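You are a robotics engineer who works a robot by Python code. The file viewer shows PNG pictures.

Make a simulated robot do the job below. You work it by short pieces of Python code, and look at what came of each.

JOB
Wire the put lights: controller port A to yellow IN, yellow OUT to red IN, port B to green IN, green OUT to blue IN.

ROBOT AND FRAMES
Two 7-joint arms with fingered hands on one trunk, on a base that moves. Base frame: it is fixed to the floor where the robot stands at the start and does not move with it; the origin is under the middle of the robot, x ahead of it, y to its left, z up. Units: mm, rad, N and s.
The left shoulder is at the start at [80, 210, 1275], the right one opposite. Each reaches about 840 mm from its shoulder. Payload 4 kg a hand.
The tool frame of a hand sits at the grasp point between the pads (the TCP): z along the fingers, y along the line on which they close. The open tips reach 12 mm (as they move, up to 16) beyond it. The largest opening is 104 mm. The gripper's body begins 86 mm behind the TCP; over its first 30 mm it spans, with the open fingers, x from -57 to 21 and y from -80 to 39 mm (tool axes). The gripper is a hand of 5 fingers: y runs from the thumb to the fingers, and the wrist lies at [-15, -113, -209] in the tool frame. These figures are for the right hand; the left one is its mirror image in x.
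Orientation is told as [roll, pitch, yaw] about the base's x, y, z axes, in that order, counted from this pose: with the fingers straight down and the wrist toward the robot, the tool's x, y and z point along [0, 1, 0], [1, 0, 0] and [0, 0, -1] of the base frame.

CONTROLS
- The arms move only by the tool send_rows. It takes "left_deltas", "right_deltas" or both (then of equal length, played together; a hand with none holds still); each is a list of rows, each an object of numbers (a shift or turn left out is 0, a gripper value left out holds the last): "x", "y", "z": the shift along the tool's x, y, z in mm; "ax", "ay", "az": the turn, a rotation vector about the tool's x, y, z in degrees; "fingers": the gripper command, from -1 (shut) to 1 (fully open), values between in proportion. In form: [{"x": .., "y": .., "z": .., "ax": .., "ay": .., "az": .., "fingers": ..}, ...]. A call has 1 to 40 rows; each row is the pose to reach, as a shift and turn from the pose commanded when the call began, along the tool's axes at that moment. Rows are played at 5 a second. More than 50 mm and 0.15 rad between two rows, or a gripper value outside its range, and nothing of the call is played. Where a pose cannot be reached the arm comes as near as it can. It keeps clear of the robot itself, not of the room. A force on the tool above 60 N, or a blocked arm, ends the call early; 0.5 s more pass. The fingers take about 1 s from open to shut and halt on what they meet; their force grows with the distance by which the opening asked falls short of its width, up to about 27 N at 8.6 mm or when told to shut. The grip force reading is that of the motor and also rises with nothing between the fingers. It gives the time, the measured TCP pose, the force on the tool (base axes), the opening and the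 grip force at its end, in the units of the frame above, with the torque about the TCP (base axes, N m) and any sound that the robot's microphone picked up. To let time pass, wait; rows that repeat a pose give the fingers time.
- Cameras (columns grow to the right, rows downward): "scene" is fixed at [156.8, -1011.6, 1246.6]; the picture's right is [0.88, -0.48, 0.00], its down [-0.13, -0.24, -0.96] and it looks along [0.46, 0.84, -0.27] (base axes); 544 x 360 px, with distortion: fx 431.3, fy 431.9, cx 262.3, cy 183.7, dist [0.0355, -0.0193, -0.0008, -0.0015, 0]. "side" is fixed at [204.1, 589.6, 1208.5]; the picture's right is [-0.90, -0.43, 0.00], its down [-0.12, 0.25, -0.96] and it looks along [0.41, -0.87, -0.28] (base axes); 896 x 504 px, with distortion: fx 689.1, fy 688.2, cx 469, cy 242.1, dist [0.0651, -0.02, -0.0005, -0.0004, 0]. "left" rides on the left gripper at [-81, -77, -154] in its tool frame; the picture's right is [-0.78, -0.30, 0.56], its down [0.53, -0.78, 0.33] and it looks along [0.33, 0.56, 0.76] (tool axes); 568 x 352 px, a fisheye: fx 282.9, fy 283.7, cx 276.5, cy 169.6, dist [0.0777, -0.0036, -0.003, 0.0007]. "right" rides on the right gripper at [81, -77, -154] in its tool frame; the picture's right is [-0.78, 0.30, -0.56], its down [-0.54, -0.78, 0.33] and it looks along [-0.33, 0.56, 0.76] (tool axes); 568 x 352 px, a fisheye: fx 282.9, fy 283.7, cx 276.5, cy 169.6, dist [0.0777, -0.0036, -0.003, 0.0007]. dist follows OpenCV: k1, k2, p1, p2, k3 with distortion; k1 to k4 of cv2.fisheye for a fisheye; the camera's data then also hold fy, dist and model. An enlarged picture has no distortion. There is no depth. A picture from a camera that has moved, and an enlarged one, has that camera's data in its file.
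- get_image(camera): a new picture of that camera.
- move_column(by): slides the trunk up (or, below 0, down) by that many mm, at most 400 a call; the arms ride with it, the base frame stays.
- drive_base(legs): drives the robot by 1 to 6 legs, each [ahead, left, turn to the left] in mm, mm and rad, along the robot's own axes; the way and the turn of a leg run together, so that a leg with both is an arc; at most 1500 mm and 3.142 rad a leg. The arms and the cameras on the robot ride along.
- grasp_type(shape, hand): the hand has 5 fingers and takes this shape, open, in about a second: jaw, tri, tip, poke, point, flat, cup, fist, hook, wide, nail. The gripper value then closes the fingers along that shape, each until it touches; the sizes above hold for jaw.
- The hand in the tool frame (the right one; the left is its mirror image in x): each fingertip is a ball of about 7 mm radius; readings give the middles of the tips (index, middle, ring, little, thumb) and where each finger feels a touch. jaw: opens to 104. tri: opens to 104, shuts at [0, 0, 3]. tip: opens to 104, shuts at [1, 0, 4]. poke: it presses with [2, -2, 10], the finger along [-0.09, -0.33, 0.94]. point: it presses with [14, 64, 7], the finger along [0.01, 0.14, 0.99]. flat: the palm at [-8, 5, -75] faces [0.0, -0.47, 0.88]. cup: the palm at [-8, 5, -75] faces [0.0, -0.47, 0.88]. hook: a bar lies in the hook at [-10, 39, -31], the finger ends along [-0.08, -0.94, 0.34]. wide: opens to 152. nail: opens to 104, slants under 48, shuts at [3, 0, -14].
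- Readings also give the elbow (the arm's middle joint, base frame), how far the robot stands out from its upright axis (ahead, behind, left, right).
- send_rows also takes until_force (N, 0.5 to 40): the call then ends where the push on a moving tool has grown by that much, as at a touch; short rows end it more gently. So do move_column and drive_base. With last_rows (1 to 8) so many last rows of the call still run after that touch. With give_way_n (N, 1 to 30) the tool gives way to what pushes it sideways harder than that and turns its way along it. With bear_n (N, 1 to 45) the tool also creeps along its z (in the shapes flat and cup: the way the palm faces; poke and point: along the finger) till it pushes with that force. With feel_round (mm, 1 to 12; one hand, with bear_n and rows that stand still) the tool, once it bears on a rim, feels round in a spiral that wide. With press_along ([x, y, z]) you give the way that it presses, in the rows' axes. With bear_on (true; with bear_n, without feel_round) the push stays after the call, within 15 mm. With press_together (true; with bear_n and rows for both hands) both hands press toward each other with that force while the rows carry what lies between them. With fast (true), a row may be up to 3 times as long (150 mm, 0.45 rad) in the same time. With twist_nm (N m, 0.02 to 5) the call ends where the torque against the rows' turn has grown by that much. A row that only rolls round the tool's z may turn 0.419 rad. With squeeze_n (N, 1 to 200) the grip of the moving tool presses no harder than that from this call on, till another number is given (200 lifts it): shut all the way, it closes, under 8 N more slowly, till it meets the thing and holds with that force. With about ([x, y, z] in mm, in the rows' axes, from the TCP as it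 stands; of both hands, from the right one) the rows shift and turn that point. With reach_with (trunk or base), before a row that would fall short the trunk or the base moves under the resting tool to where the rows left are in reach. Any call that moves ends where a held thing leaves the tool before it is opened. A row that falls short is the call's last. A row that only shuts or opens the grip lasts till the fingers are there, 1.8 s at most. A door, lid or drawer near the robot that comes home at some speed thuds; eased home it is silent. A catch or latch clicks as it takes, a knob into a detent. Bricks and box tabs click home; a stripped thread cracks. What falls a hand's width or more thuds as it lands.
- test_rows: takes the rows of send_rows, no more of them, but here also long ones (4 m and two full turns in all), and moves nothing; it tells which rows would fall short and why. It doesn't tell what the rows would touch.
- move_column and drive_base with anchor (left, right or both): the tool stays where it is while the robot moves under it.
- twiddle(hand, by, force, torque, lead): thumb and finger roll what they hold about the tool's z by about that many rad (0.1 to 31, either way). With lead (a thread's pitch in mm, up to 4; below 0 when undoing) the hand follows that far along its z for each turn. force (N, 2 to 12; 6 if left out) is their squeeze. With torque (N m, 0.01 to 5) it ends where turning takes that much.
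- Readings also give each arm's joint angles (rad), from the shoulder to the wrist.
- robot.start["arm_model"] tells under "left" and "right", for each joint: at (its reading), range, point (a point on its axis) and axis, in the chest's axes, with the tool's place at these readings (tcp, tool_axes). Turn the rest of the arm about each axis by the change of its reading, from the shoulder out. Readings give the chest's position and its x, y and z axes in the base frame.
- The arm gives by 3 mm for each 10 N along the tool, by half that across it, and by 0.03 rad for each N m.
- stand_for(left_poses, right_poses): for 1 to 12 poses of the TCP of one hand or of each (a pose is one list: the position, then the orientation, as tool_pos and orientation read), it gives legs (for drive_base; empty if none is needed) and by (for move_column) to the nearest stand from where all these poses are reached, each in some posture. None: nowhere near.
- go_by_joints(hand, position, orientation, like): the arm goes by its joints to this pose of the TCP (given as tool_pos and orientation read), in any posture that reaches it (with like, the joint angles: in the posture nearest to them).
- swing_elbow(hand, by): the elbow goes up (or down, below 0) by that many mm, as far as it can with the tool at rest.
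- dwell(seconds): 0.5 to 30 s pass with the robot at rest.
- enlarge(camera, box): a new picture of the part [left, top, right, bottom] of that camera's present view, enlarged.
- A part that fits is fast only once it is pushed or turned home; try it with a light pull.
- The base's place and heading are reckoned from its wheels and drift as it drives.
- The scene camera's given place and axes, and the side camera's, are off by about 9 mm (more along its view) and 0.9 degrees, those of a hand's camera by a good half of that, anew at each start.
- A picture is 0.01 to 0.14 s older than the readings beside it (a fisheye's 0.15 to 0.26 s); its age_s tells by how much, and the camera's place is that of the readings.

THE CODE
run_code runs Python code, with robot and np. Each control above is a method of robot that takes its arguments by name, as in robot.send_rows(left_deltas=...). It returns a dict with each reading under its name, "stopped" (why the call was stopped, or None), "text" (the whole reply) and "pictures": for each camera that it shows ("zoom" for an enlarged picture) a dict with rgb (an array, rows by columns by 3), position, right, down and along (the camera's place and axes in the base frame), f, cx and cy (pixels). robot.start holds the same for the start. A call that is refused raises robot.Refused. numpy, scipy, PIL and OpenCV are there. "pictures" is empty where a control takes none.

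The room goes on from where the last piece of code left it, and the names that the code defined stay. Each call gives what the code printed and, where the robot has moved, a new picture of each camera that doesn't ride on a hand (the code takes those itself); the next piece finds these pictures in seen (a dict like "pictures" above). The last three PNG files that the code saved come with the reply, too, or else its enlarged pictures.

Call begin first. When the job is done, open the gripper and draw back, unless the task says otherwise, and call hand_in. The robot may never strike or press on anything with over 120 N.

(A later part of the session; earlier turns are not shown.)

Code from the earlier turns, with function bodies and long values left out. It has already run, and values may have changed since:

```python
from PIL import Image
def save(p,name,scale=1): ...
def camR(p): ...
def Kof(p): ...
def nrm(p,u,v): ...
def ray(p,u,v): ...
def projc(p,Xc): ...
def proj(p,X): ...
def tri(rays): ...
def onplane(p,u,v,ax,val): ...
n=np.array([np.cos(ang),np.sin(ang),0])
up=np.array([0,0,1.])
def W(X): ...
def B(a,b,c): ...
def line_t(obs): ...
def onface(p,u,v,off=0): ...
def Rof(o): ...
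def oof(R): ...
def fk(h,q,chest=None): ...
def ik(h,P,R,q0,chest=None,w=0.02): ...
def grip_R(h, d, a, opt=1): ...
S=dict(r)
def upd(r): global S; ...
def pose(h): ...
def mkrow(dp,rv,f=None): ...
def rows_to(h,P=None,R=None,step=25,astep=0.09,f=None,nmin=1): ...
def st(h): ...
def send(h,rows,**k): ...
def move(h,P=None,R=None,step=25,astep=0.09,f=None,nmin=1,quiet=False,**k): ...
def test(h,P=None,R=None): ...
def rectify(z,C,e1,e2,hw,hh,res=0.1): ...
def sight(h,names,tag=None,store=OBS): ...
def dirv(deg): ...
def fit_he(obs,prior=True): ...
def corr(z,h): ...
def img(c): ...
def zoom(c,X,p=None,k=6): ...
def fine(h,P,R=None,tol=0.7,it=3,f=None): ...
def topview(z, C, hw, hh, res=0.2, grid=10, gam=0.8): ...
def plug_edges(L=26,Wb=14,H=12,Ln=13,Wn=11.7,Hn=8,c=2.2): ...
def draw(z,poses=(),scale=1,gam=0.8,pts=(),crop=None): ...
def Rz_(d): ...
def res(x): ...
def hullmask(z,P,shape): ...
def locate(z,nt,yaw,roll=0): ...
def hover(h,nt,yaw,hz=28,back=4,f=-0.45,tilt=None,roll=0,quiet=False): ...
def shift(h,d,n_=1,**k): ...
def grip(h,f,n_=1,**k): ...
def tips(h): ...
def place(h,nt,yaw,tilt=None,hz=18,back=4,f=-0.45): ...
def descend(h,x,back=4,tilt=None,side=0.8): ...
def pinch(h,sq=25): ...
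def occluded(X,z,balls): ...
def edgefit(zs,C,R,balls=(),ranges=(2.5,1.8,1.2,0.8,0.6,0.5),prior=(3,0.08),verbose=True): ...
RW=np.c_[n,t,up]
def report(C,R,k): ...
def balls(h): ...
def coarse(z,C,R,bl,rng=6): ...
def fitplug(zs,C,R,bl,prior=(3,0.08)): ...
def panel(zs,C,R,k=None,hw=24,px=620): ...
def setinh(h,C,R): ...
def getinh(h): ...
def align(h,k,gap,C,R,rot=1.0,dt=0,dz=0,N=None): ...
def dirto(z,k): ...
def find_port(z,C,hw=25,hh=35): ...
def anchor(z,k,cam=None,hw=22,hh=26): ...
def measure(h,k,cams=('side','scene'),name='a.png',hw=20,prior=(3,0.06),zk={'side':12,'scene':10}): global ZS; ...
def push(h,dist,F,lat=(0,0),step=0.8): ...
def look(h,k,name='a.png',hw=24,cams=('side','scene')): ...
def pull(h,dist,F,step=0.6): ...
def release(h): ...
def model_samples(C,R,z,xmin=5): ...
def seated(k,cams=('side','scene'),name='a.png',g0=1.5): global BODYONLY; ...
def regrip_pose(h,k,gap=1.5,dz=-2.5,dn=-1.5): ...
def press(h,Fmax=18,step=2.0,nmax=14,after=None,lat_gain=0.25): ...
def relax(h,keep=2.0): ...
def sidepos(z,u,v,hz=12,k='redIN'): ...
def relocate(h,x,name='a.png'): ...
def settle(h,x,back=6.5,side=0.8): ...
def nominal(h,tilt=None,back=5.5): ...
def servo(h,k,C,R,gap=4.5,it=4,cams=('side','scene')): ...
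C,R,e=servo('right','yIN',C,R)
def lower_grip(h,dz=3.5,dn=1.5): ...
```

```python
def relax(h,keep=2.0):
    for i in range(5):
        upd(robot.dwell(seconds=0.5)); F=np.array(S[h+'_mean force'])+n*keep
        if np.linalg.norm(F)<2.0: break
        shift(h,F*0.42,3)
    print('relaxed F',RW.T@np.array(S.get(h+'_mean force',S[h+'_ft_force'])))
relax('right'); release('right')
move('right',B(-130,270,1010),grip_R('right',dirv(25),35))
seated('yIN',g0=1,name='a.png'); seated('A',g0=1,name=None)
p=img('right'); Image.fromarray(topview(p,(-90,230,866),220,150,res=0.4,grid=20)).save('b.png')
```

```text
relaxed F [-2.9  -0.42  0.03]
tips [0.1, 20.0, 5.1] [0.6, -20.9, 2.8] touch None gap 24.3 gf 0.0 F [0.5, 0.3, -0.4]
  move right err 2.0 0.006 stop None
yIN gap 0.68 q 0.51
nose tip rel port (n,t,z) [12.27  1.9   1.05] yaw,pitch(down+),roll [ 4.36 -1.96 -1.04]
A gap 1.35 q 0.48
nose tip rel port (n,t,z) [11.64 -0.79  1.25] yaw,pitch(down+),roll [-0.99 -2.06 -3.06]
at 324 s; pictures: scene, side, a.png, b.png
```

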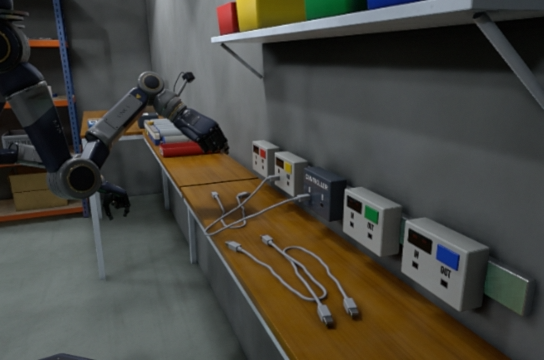

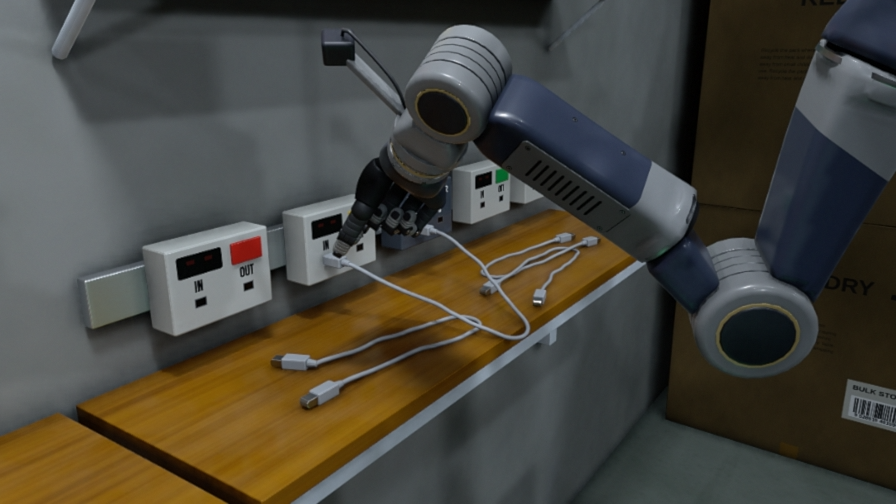

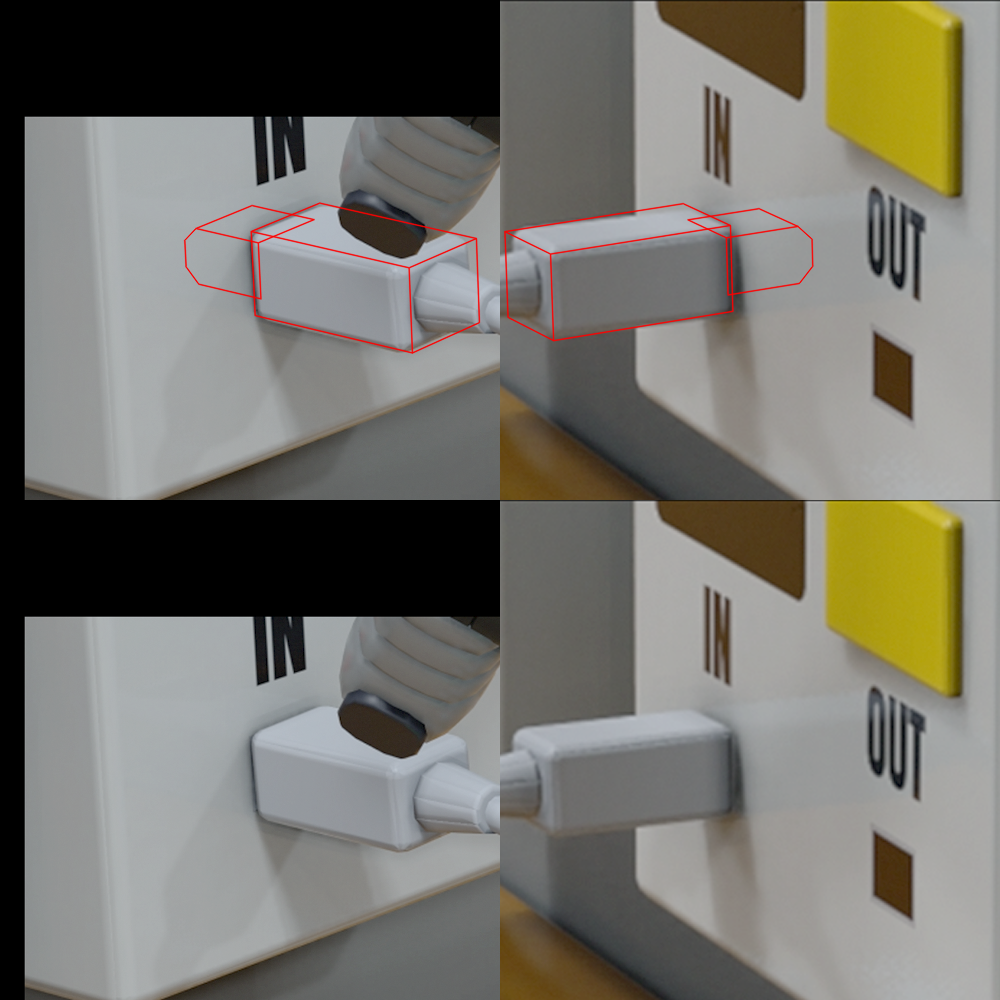

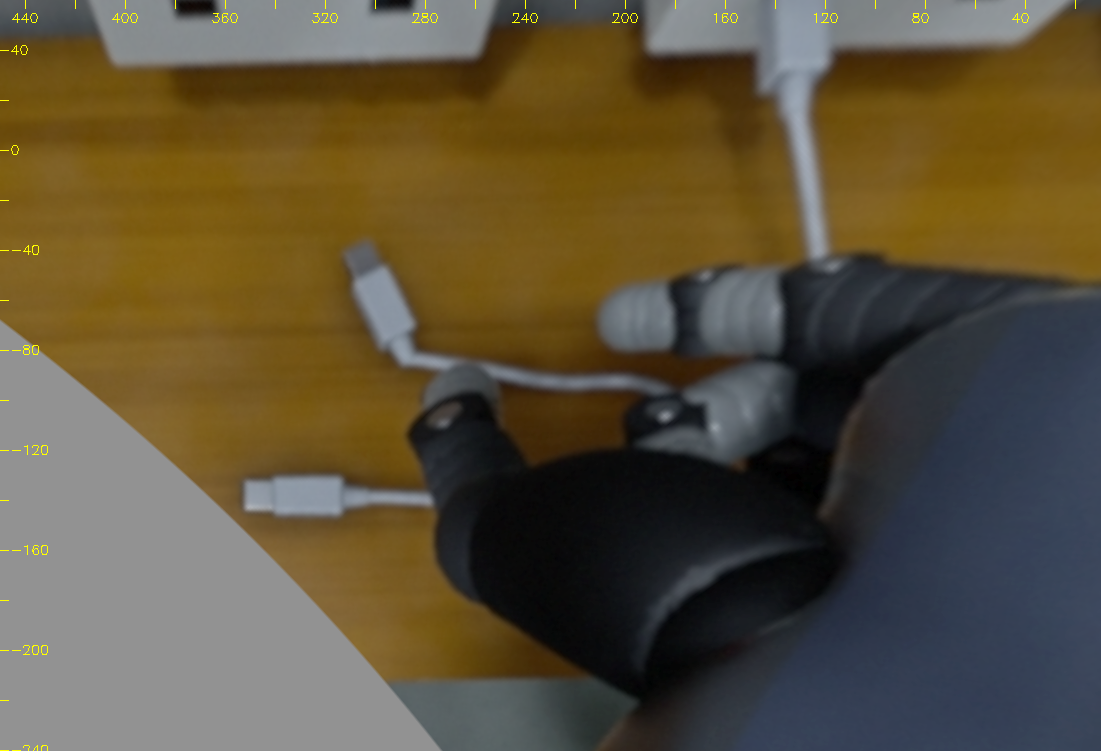

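```python
def pick(h,nt,yaw,f=-0.5,tilt=None):
    x=hover(h,nt,yaw,f=f,tilt=tilt)
    if not descend(h,x,back=6,tilt=tilt): print('NOT DOWN'); return None
    x=relocate(h,x); settle(h,x,back=6); pinch(h)
    Pt,Rt=pose(h); save(zoom(h,Pt,k=4),'b.png',1.3); save(zoom('side',Pt,k=8),'c.png'); return x
x=pick('right',(-61,296),26)
```

```text
plug [-63.54 295.    25.36] score 1.24
  move right err 5.6 0.000 stop stopped in row 5 (right hand): the force on the tool changed by as much as was asked; the commanded pose now lies on the row's line, as far along as the tool got
down [-69.25 291.74 872.4 ] target [-68.62 291.71 871.8 ] touch [None, None, None, None, [-5.9, -22.4, 10.7]] F [0.4, 0.3, 0.0]
plug [-61.77 295.41  24.48] score 1.32 in tool [ 2.98 -0.08 10.13]
z 872.9 touch [[0.9, 8.2, 3.5], None, None, None, [0.4, -7.0, 3.0]]
z 872.9 lifts 1 touch None
tips [0.5, 12.0, 4.2] [-0.1, -12.2, 2.3] touch [[1.2, 8.0, 3.5], None, None, None, [0.7, -6.2, 2.5]] gap 12.0 gf 7.1 F [0.6, 0.9, -0.8]
tips [0.5, 12.0, 4.2] [0.6, -12.1, 2.2] touch [[1.5, 7.5, 4.3], None, None, None, [0.3, -7.0, 1.4]] gap 10.4 gf 24.8 F [-0.1, -0.3, 0.9]
at 338 s; pictures: scene, side, a.png, b.png, c.png
```

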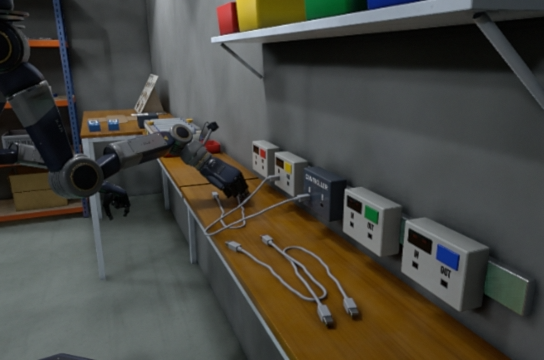

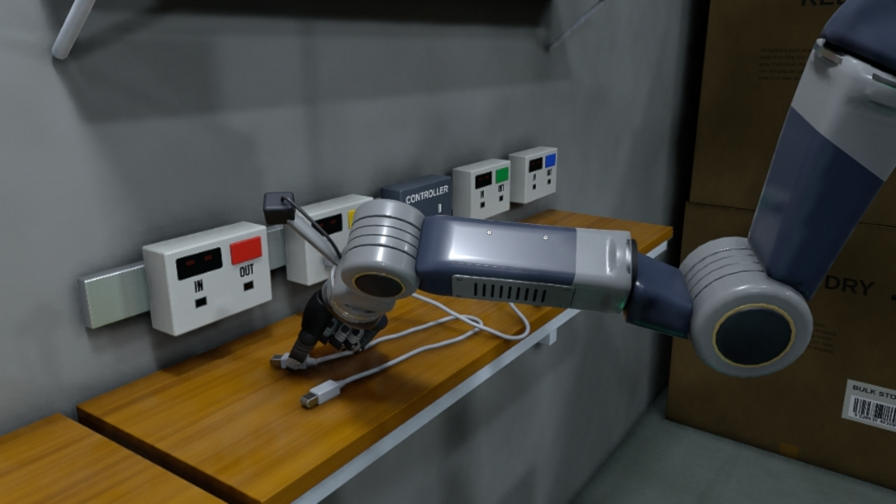

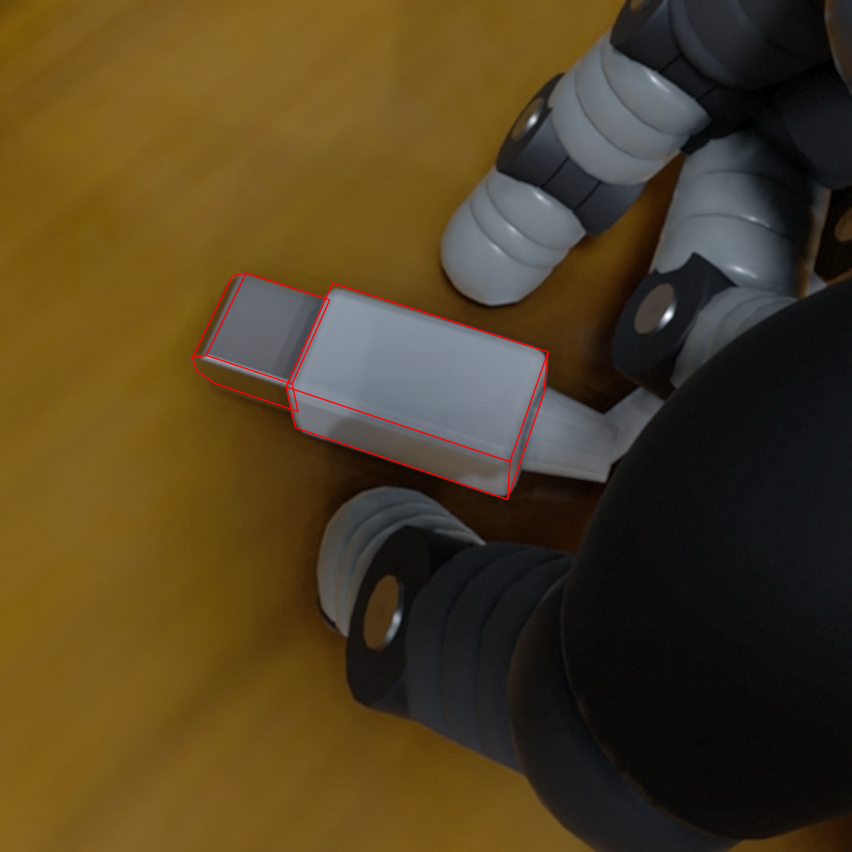

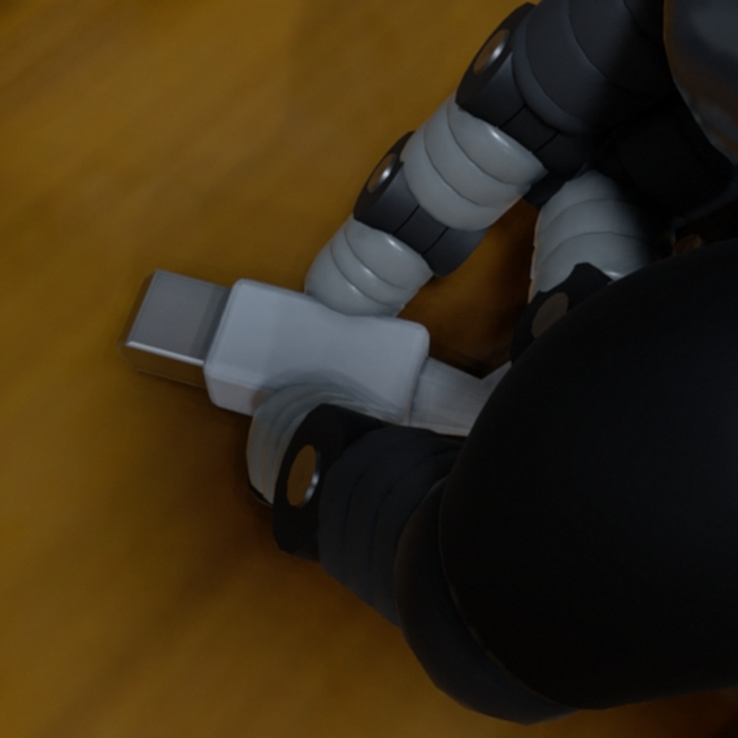

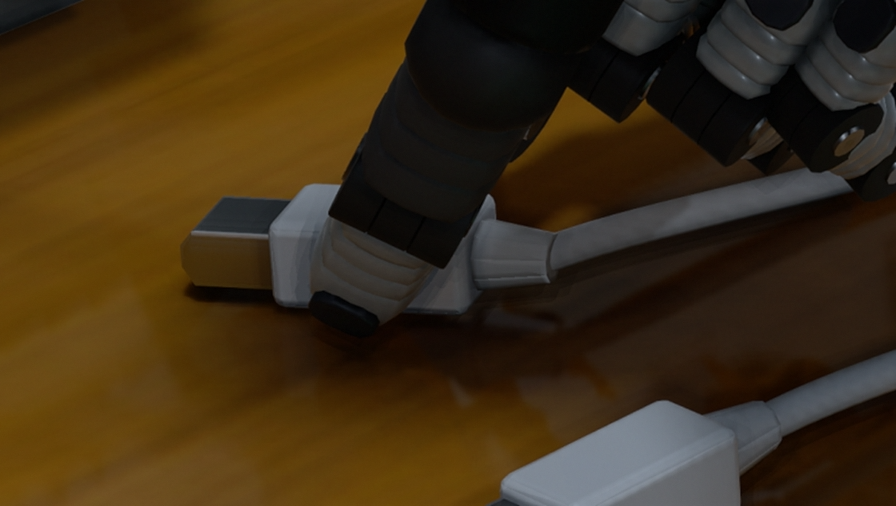

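```python
shift('right',up*15-n*8,4); tips('right')
move('right',B(-85,365,925),grip_R('right',dirv(55),35),step=10,astep=0.06); tips('right')
save(zoom('side',B(-100,230,890),k=1.8),'a.png')
move('right',B(-85,350,1030),grip_R('right',dirv(45),35),step=10,astep=0.06); tips('right')
save(zoom('side',B(-100,230,920),k=1.8),'b.png')
```

```text
tips [0.5, 12.0, 4.2] [0.6, -12.1, 2.2] touch [[1.0, 7.9, 3.6], None, None, None, [0.2, -6.7, 2.1]] gap 10.0 gf 25.0 F [-0.4, -0.7, 0.4]
  move right err 1.8 0.004 stop None
tips [0.5, 12.0, 4.2] [0.6, -12.1, 2.2] touch [[1.6, 7.9, 4.3], None, None, None, [0.3, -7.5, 2.6]] gap 10.0 gf 24.9 F [0.2, 0.2, 0.0]
  move right err 1.7 0.007 stop None
tips [0.5, 12.0, 4.2] [1.0, -12.4, 2.3] touch [[1.2, 7.5, 4.0], None, None, None, [2.2, -7.1, 2.2]] gap 9.9 gf 24.9 F [0.4, 0.5, -0.9]
at 345 s; pictures: scene, side, a.png, b.png
```

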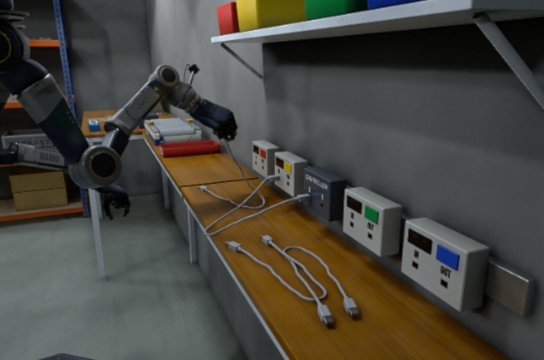

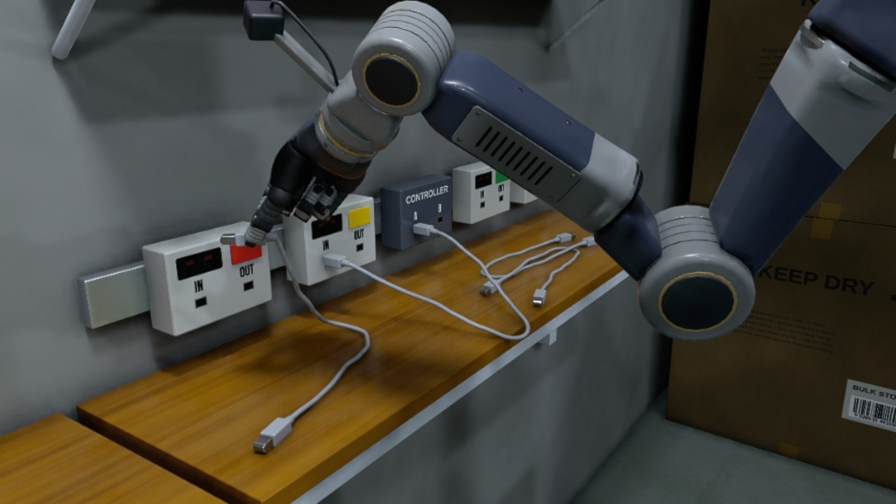

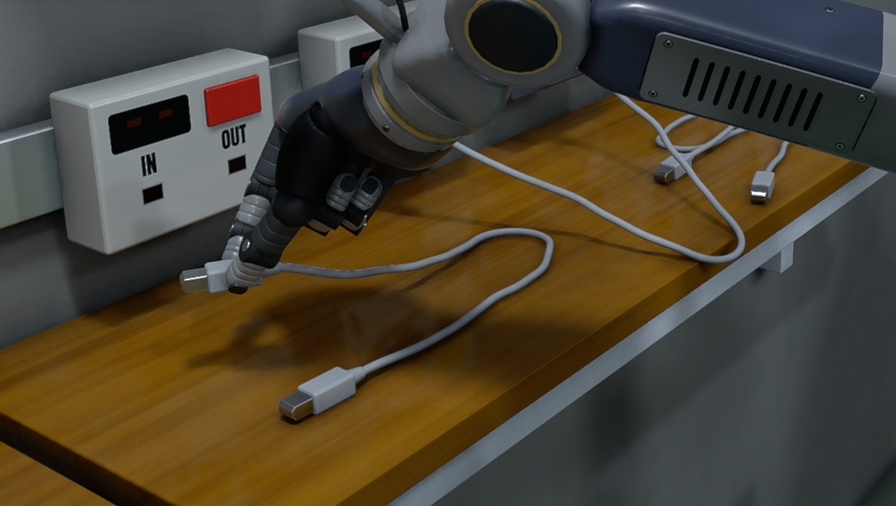

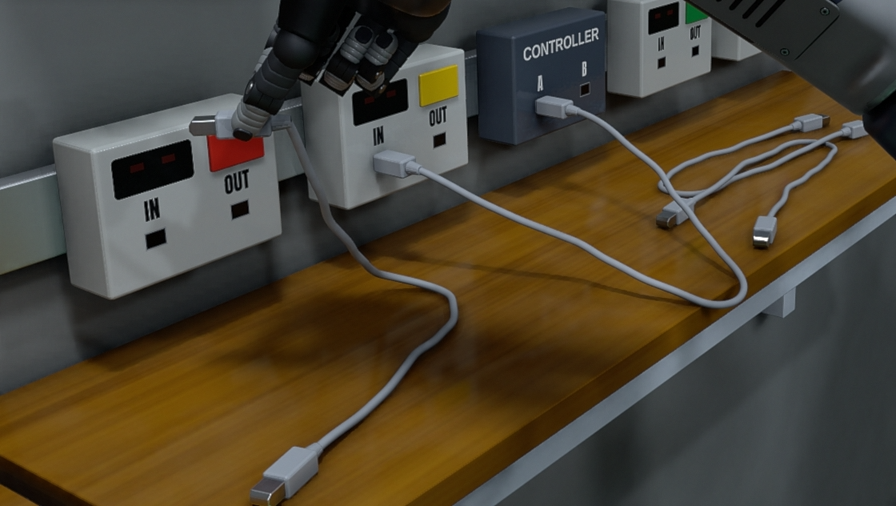

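```python
move('right',B(-70,220,1040),grip_R('right',dirv(5),35),step=10,astep=0.06); tips('right')
save(zoom('side',B(-100,230,920),k=1.8),'b.png')
move('right',B(-62,122,1005),grip_R('right',dirv(0),35),step=10,astep=0.06); tips('right')
save(zoom('side',B(-100,230,920),k=1.8),'c.png')
nominal('right'); C,R=getinh('right'); align('right','yOUT',16,C,R); st('right')
C,R=measure('right','yOUT',hw=24,prior=(4,0.1))
```

```text
move right err 4.7 0.008 stop None
tips [0.5, 12.0, 4.2] [1.0, -12.4, 2.3] touch [[1.7, 8.6, 4.2], None, None, None, [0.8, -7.2, 2.4]] gap 9.9 gf 24.8 F [0.1, -0.2, 0.2]
  move right err 2.6 0.003 stop None
tips [0.5, 12.0, 4.2] [1.0, -12.4, 2.3] touch [[1.2, 8.0, 3.8], None, None, None, [0.6, -7.8, 2.4]] gap 9.9 gf 25.2 F [-0.5, -0.2, 0.3]
right W [-47.15 117.92 952.6 ] P [ 659.4 -128.   952.6] F [0.4, 0.0, -0.1] gap 9.9 gf 24.5 q [ 0.32  0.58 -0.41  1.32 -0.54 -1.47  1.95] stop None
ray miss [0.26 0.26] q 0.74
nose tip rel port (n,t,z) [-17.88  -0.08   3.98] yaw,pitch(down+),roll [1.87 0.35 5.66]
at 354 s; pictures: scene, side, b.png, c.png, a.png
```

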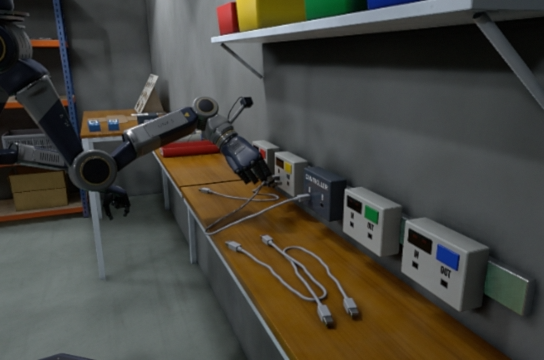

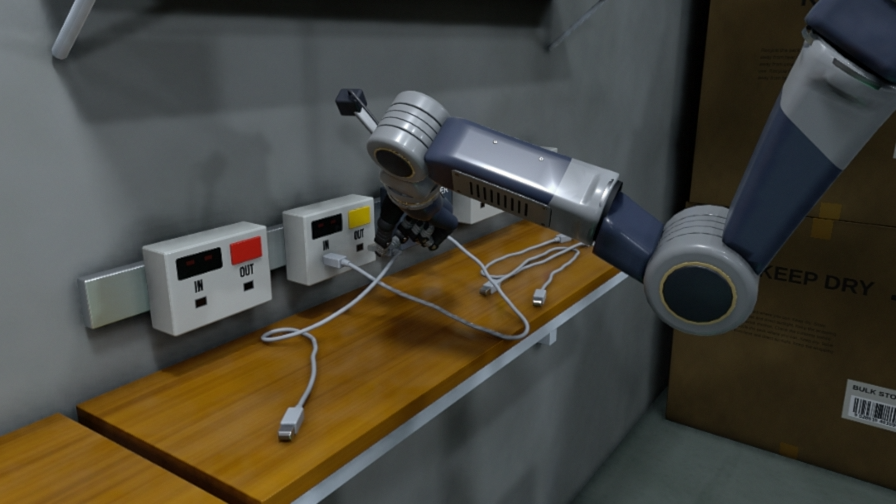

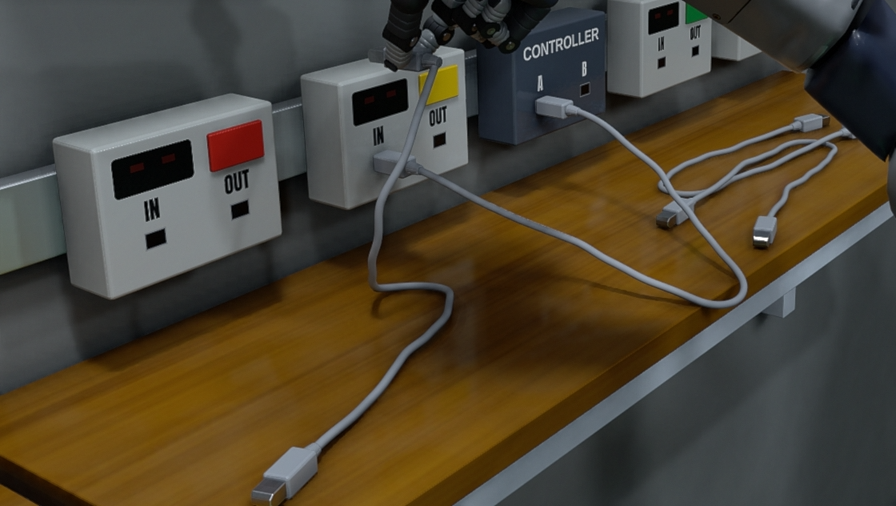

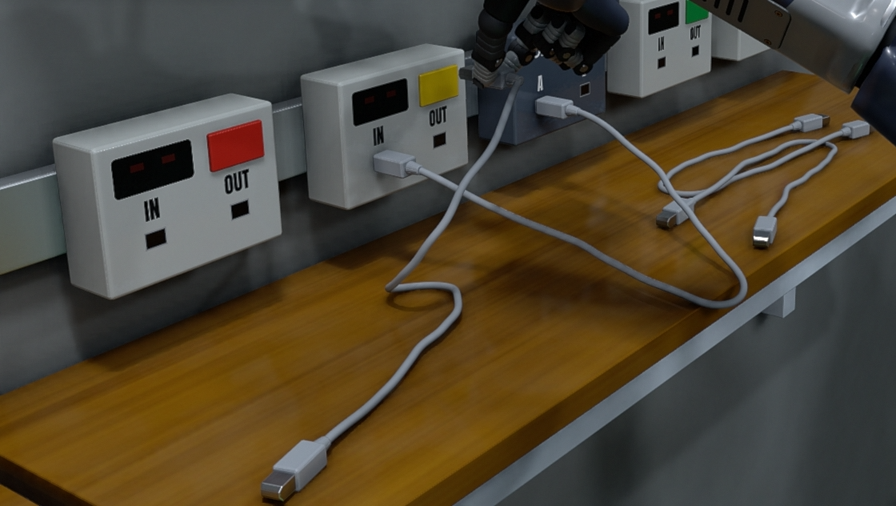

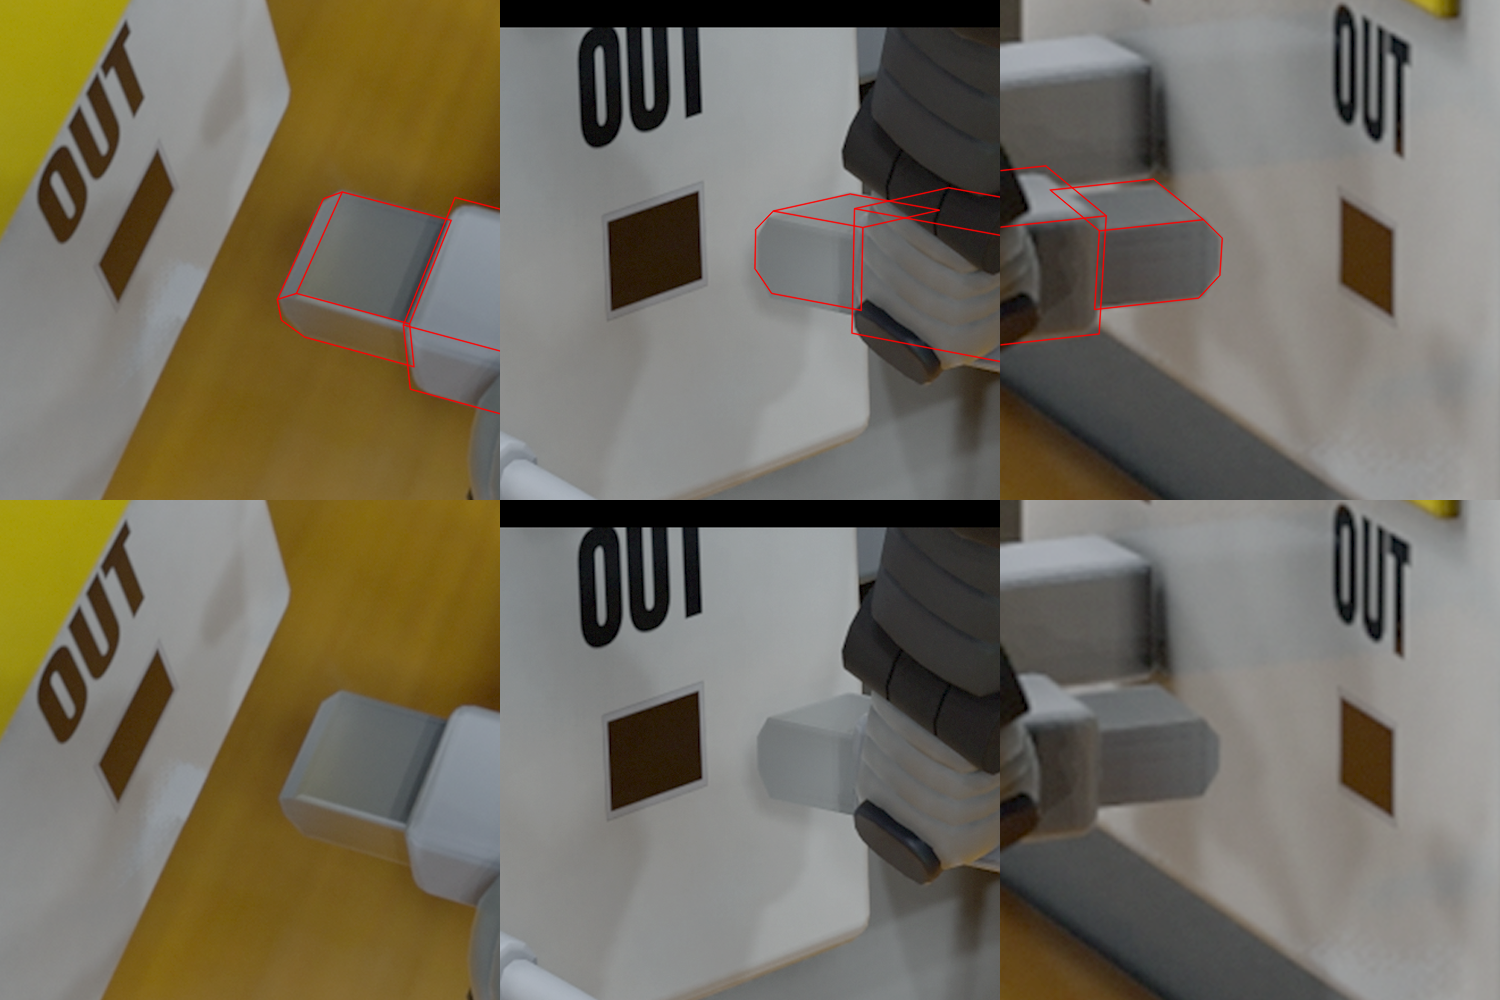

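```python
C,R,e=servo('right','yOUT',C,R)
if abs(e[1])<0.8 and abs(e[2])<1.3:
    r=push('right',-e[0]+5.5,4,lat=(-e[1],-e[2])); look('right','yOUT','b.png')
```

```text
ray miss [0.19 0.19] q 0.65
nose tip rel port (n,t,z) [-4.95  1.68  0.09] yaw,pitch(down+),roll [ 0.13  0.32 -2.51]
ray miss [0.18 0.18] q 0.74
nose tip rel port (n,t,z) [-4.87 -0.56  0.83] yaw,pitch(down+),roll [ 0.48 -0.44 -0.5 ]
ray miss [0.3 0.3] q 0.72
nose tip rel port (n,t,z) [-4.04  0.72 -0.58] yaw,pitch(down+),roll [-0.36 -0.9   0.22]
ray miss [0.24 0.24] q 0.76
nose tip rel port (n,t,z) [-3.61 -0.78  0.78] yaw,pitch(down+),roll [-0.4  -0.94  0.4 ]
push [-25.31 117.8  948.6 ] F(n,t,z) [-3.66  0.89  0.5 ] gf 25.0 gap 9.9 | None
at 363 s; pictures: scene, side, a.png, b.png
```

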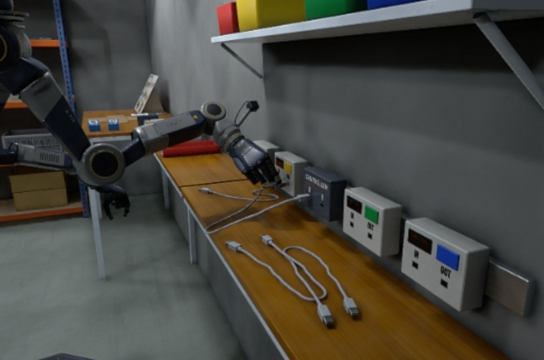

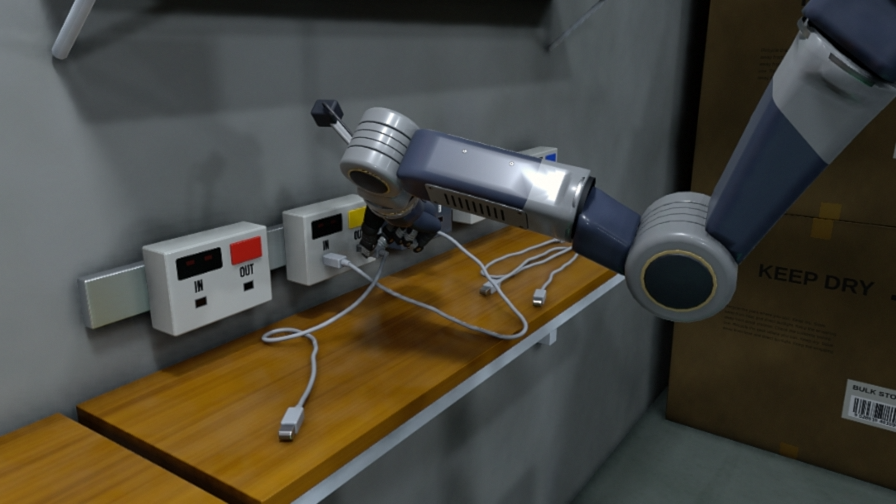

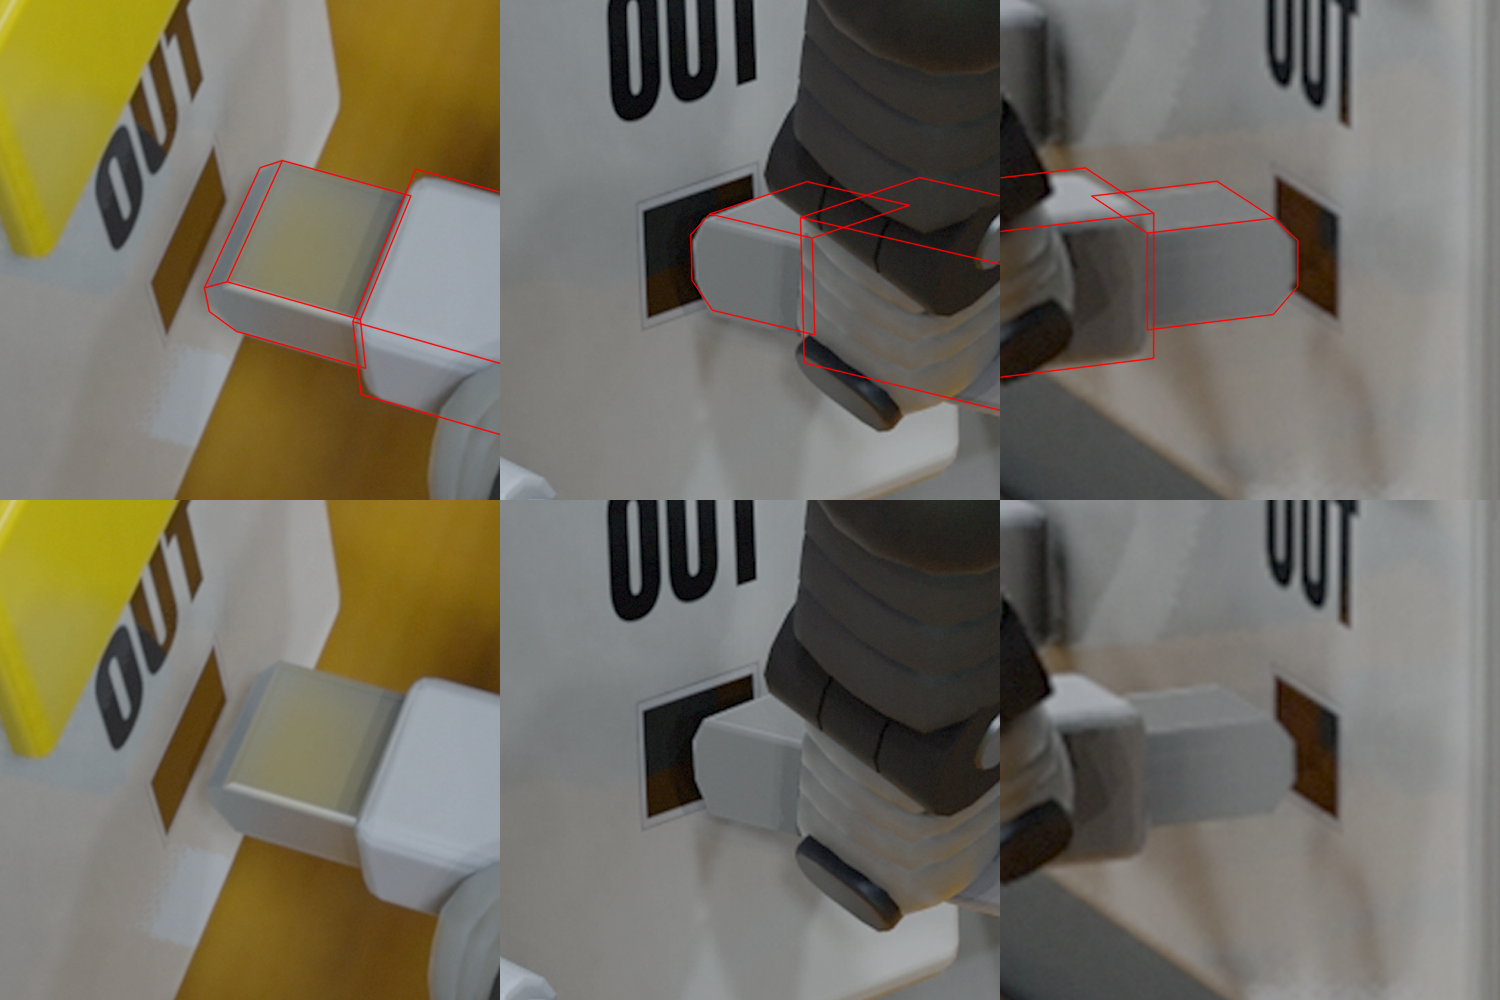

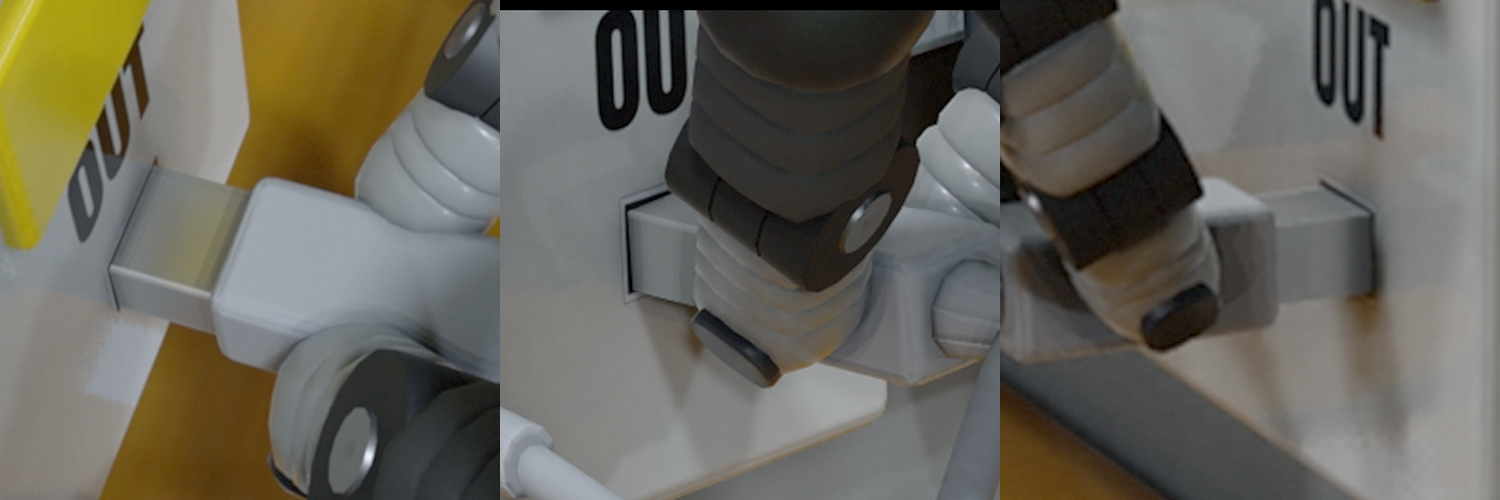

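```python
sn=press('right',13,2.2,10); look('right','yOUT')
```

```text
0 [-25.05 118.04 948.7 ] [-5.21  0.53  0.4 ] gap 9.9 [] 
1 [-22.95 117.54 948.7 ] [-5.7   0.02  0.61] gap 9.9 [] 
2 [-21.03 117.51 948.6 ] [-7.91 -0.07  1.35] gap 9.9 [] 
3 [-20.29 117.31 949.1 ] [-10.62   0.18   1.12] gap 9.8 [] 
4 [-18.79 117.42 949.1 ] [-14.35   0.22  -0.1 ] gap 9.9 []
at 368 s; pictures: scene, side, a.png
```

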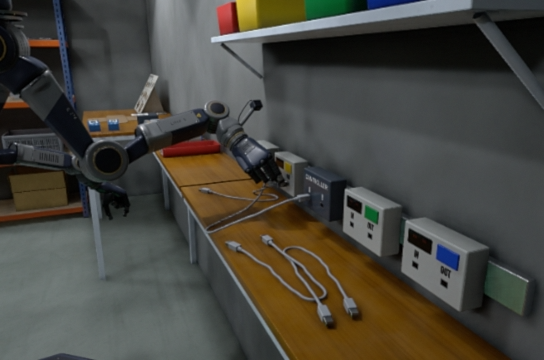

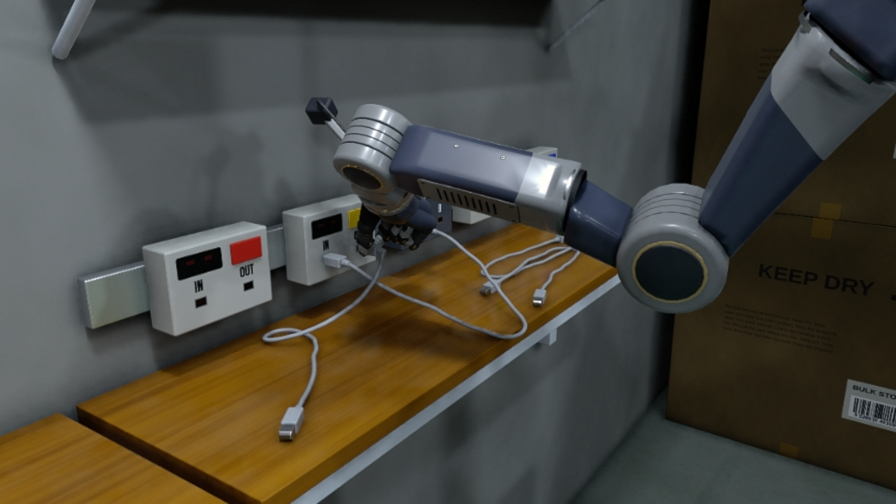

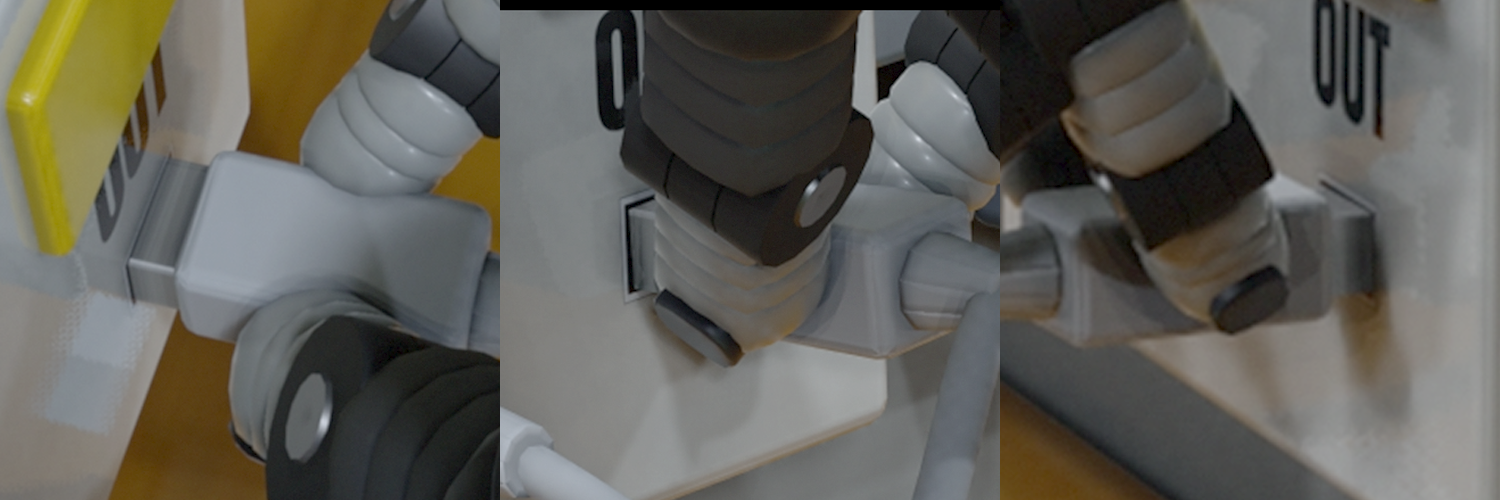

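```python
lower_grip('right',dz=3.0,dn=1.5); look('right','yOUT','a.png')
sn=press('right',15,2.2,10); look('right','yOUT','b.png')
```

```text
relaxed F [-1.72  1.07 -1.39]
None None
tips [1.0, 11.4, 4.0] [0.0, -13.0, 2.9] touch [[0.9, 8.0, 4.1], None, None, None, [-0.2, -7.1, 3.0]] gap 9.3 gf 6.9 F [-1.0, -1.6, 0.0]
tips [0.9, 11.6, 4.0] [-0.3, -12.3, 2.5] touch [[0.8, 7.8, 4.6], None, None, None, [0.1, -7.4, 3.0]] gap 7.0 gf 25.2 F [-0.7, -1.3, -0.5]
0 [-21.81 117.29 945.4 ] [-4.32 -0.49  0.32] gap 7.0 [] 
1 [-20.56 119.19 945.3 ] [-7.57 -1.44  0.26] gap 7.1 [] 
2 [-20.89 117.93 946.  ] [-9.96 -0.32  0.58] gap 7.1 [] 
3 [-16.02 118.53 946.3 ] [-8.83 -0.56  0.47] gap 7.1 ['heard: snap'] 
4 [-16.26 117.38 945.4 ] [-12.42  -0.03   0.51] gap 7.1 [] 
5 [-16.25 117.28 945.4 ] [-14.74   1.06   0.45] gap 7.1 [] 
6 [-14.2  117.78 945.8 ] [-17.33   0.56   0.59] gap 7.3 []
at 385 s; pictures: scene, side, a.png, b.png
```

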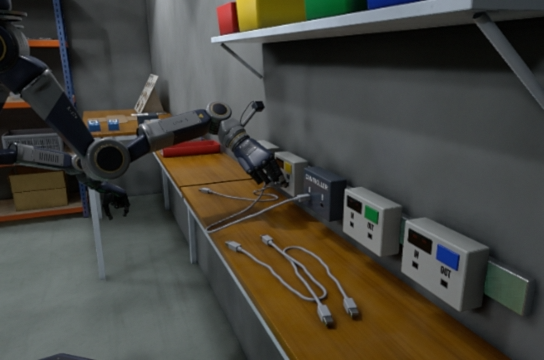

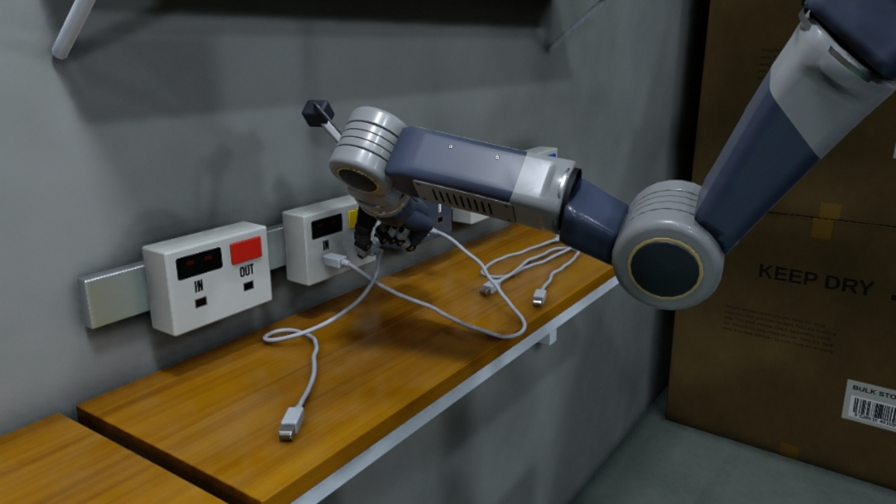

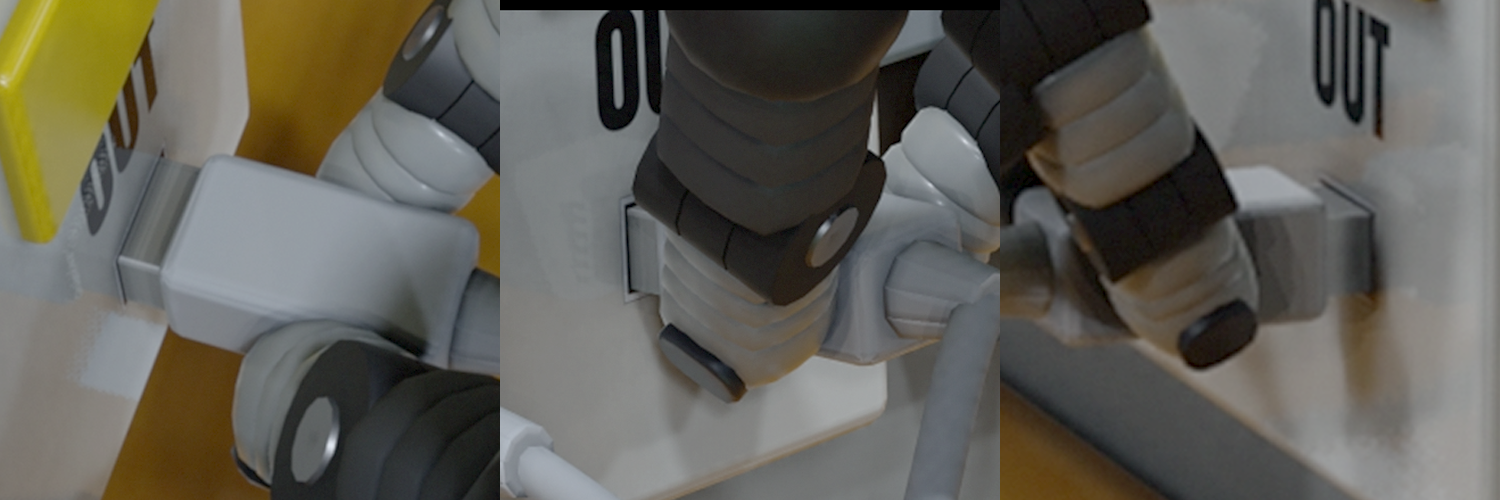

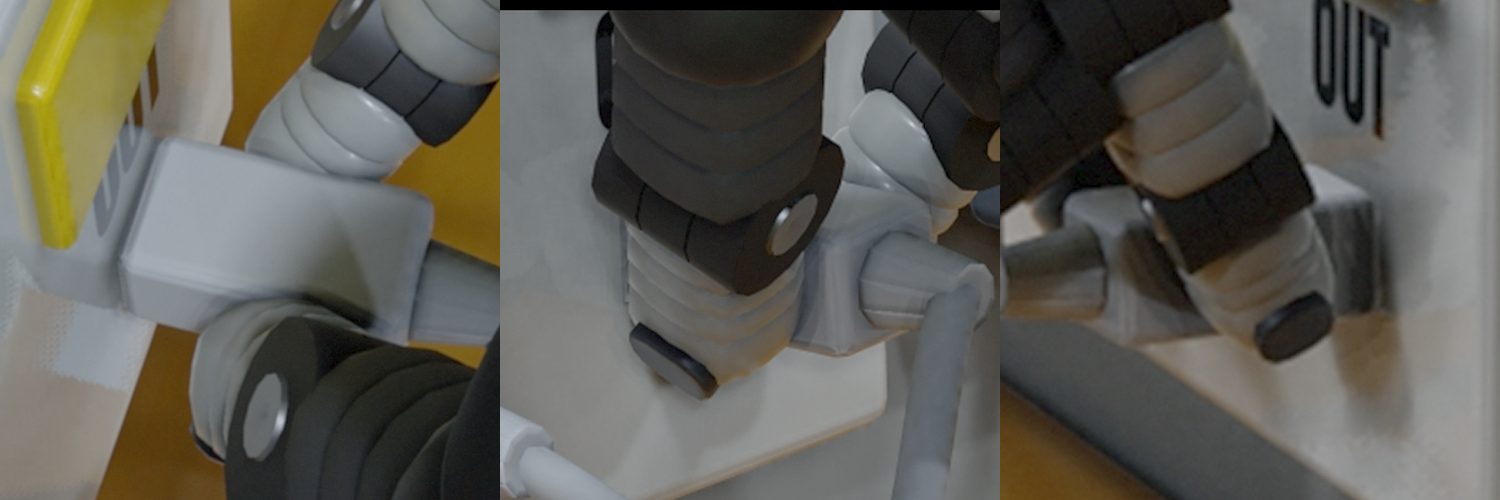

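```python
def release(h):
    grip(h,-0.72,2); grip(h,-0.5,2); tips(h)
    shift(h,up*20-n*14,4); shift(h,up*45-n*45,4)
relax('right'); release('right')
move('right',B(-140,300,1010),grip_R('right',dirv(70),35))
move('right',B(-140,325,950),grip_R('right',dirv(115),35)); st('right')
seated('yOUT',g0=1,name='a.png')
p=img('right'); Image.fromarray(topview(p,(-100,330,866),180,150,res=0.4,grid=20)).save('b.png'); save(p,'c.png',1.6)
```

```text
relaxed F [-3.78 -0.15  0.  ]
tips [0.6, 19.7, 3.4] [-0.1, -21.2, 2.9] touch None gap 27.7 gf 0.0 F [0.3, -0.4, -0.7]
  move right err 1.8 0.007 stop None
  move right err 1.5 0.006 stop None
right W [-138.78  325.14  949.2 ] P [598.   90.1 949.2] F [-0.6, 1.0, 0.7] gap 27.6 gf 0.1 q [ 0.58  0.57 -0.54  1.35  1.   -1.34 -0.11] stop None
yOUT gap 0.58 q 0.37
nose tip rel port (n,t,z) [12.38 -1.87  1.05] yaw,pitch(down+),roll [-3.97 -2.33  0.54]
at 398 s; pictures: scene, side, a.png, b.png, c.png
```

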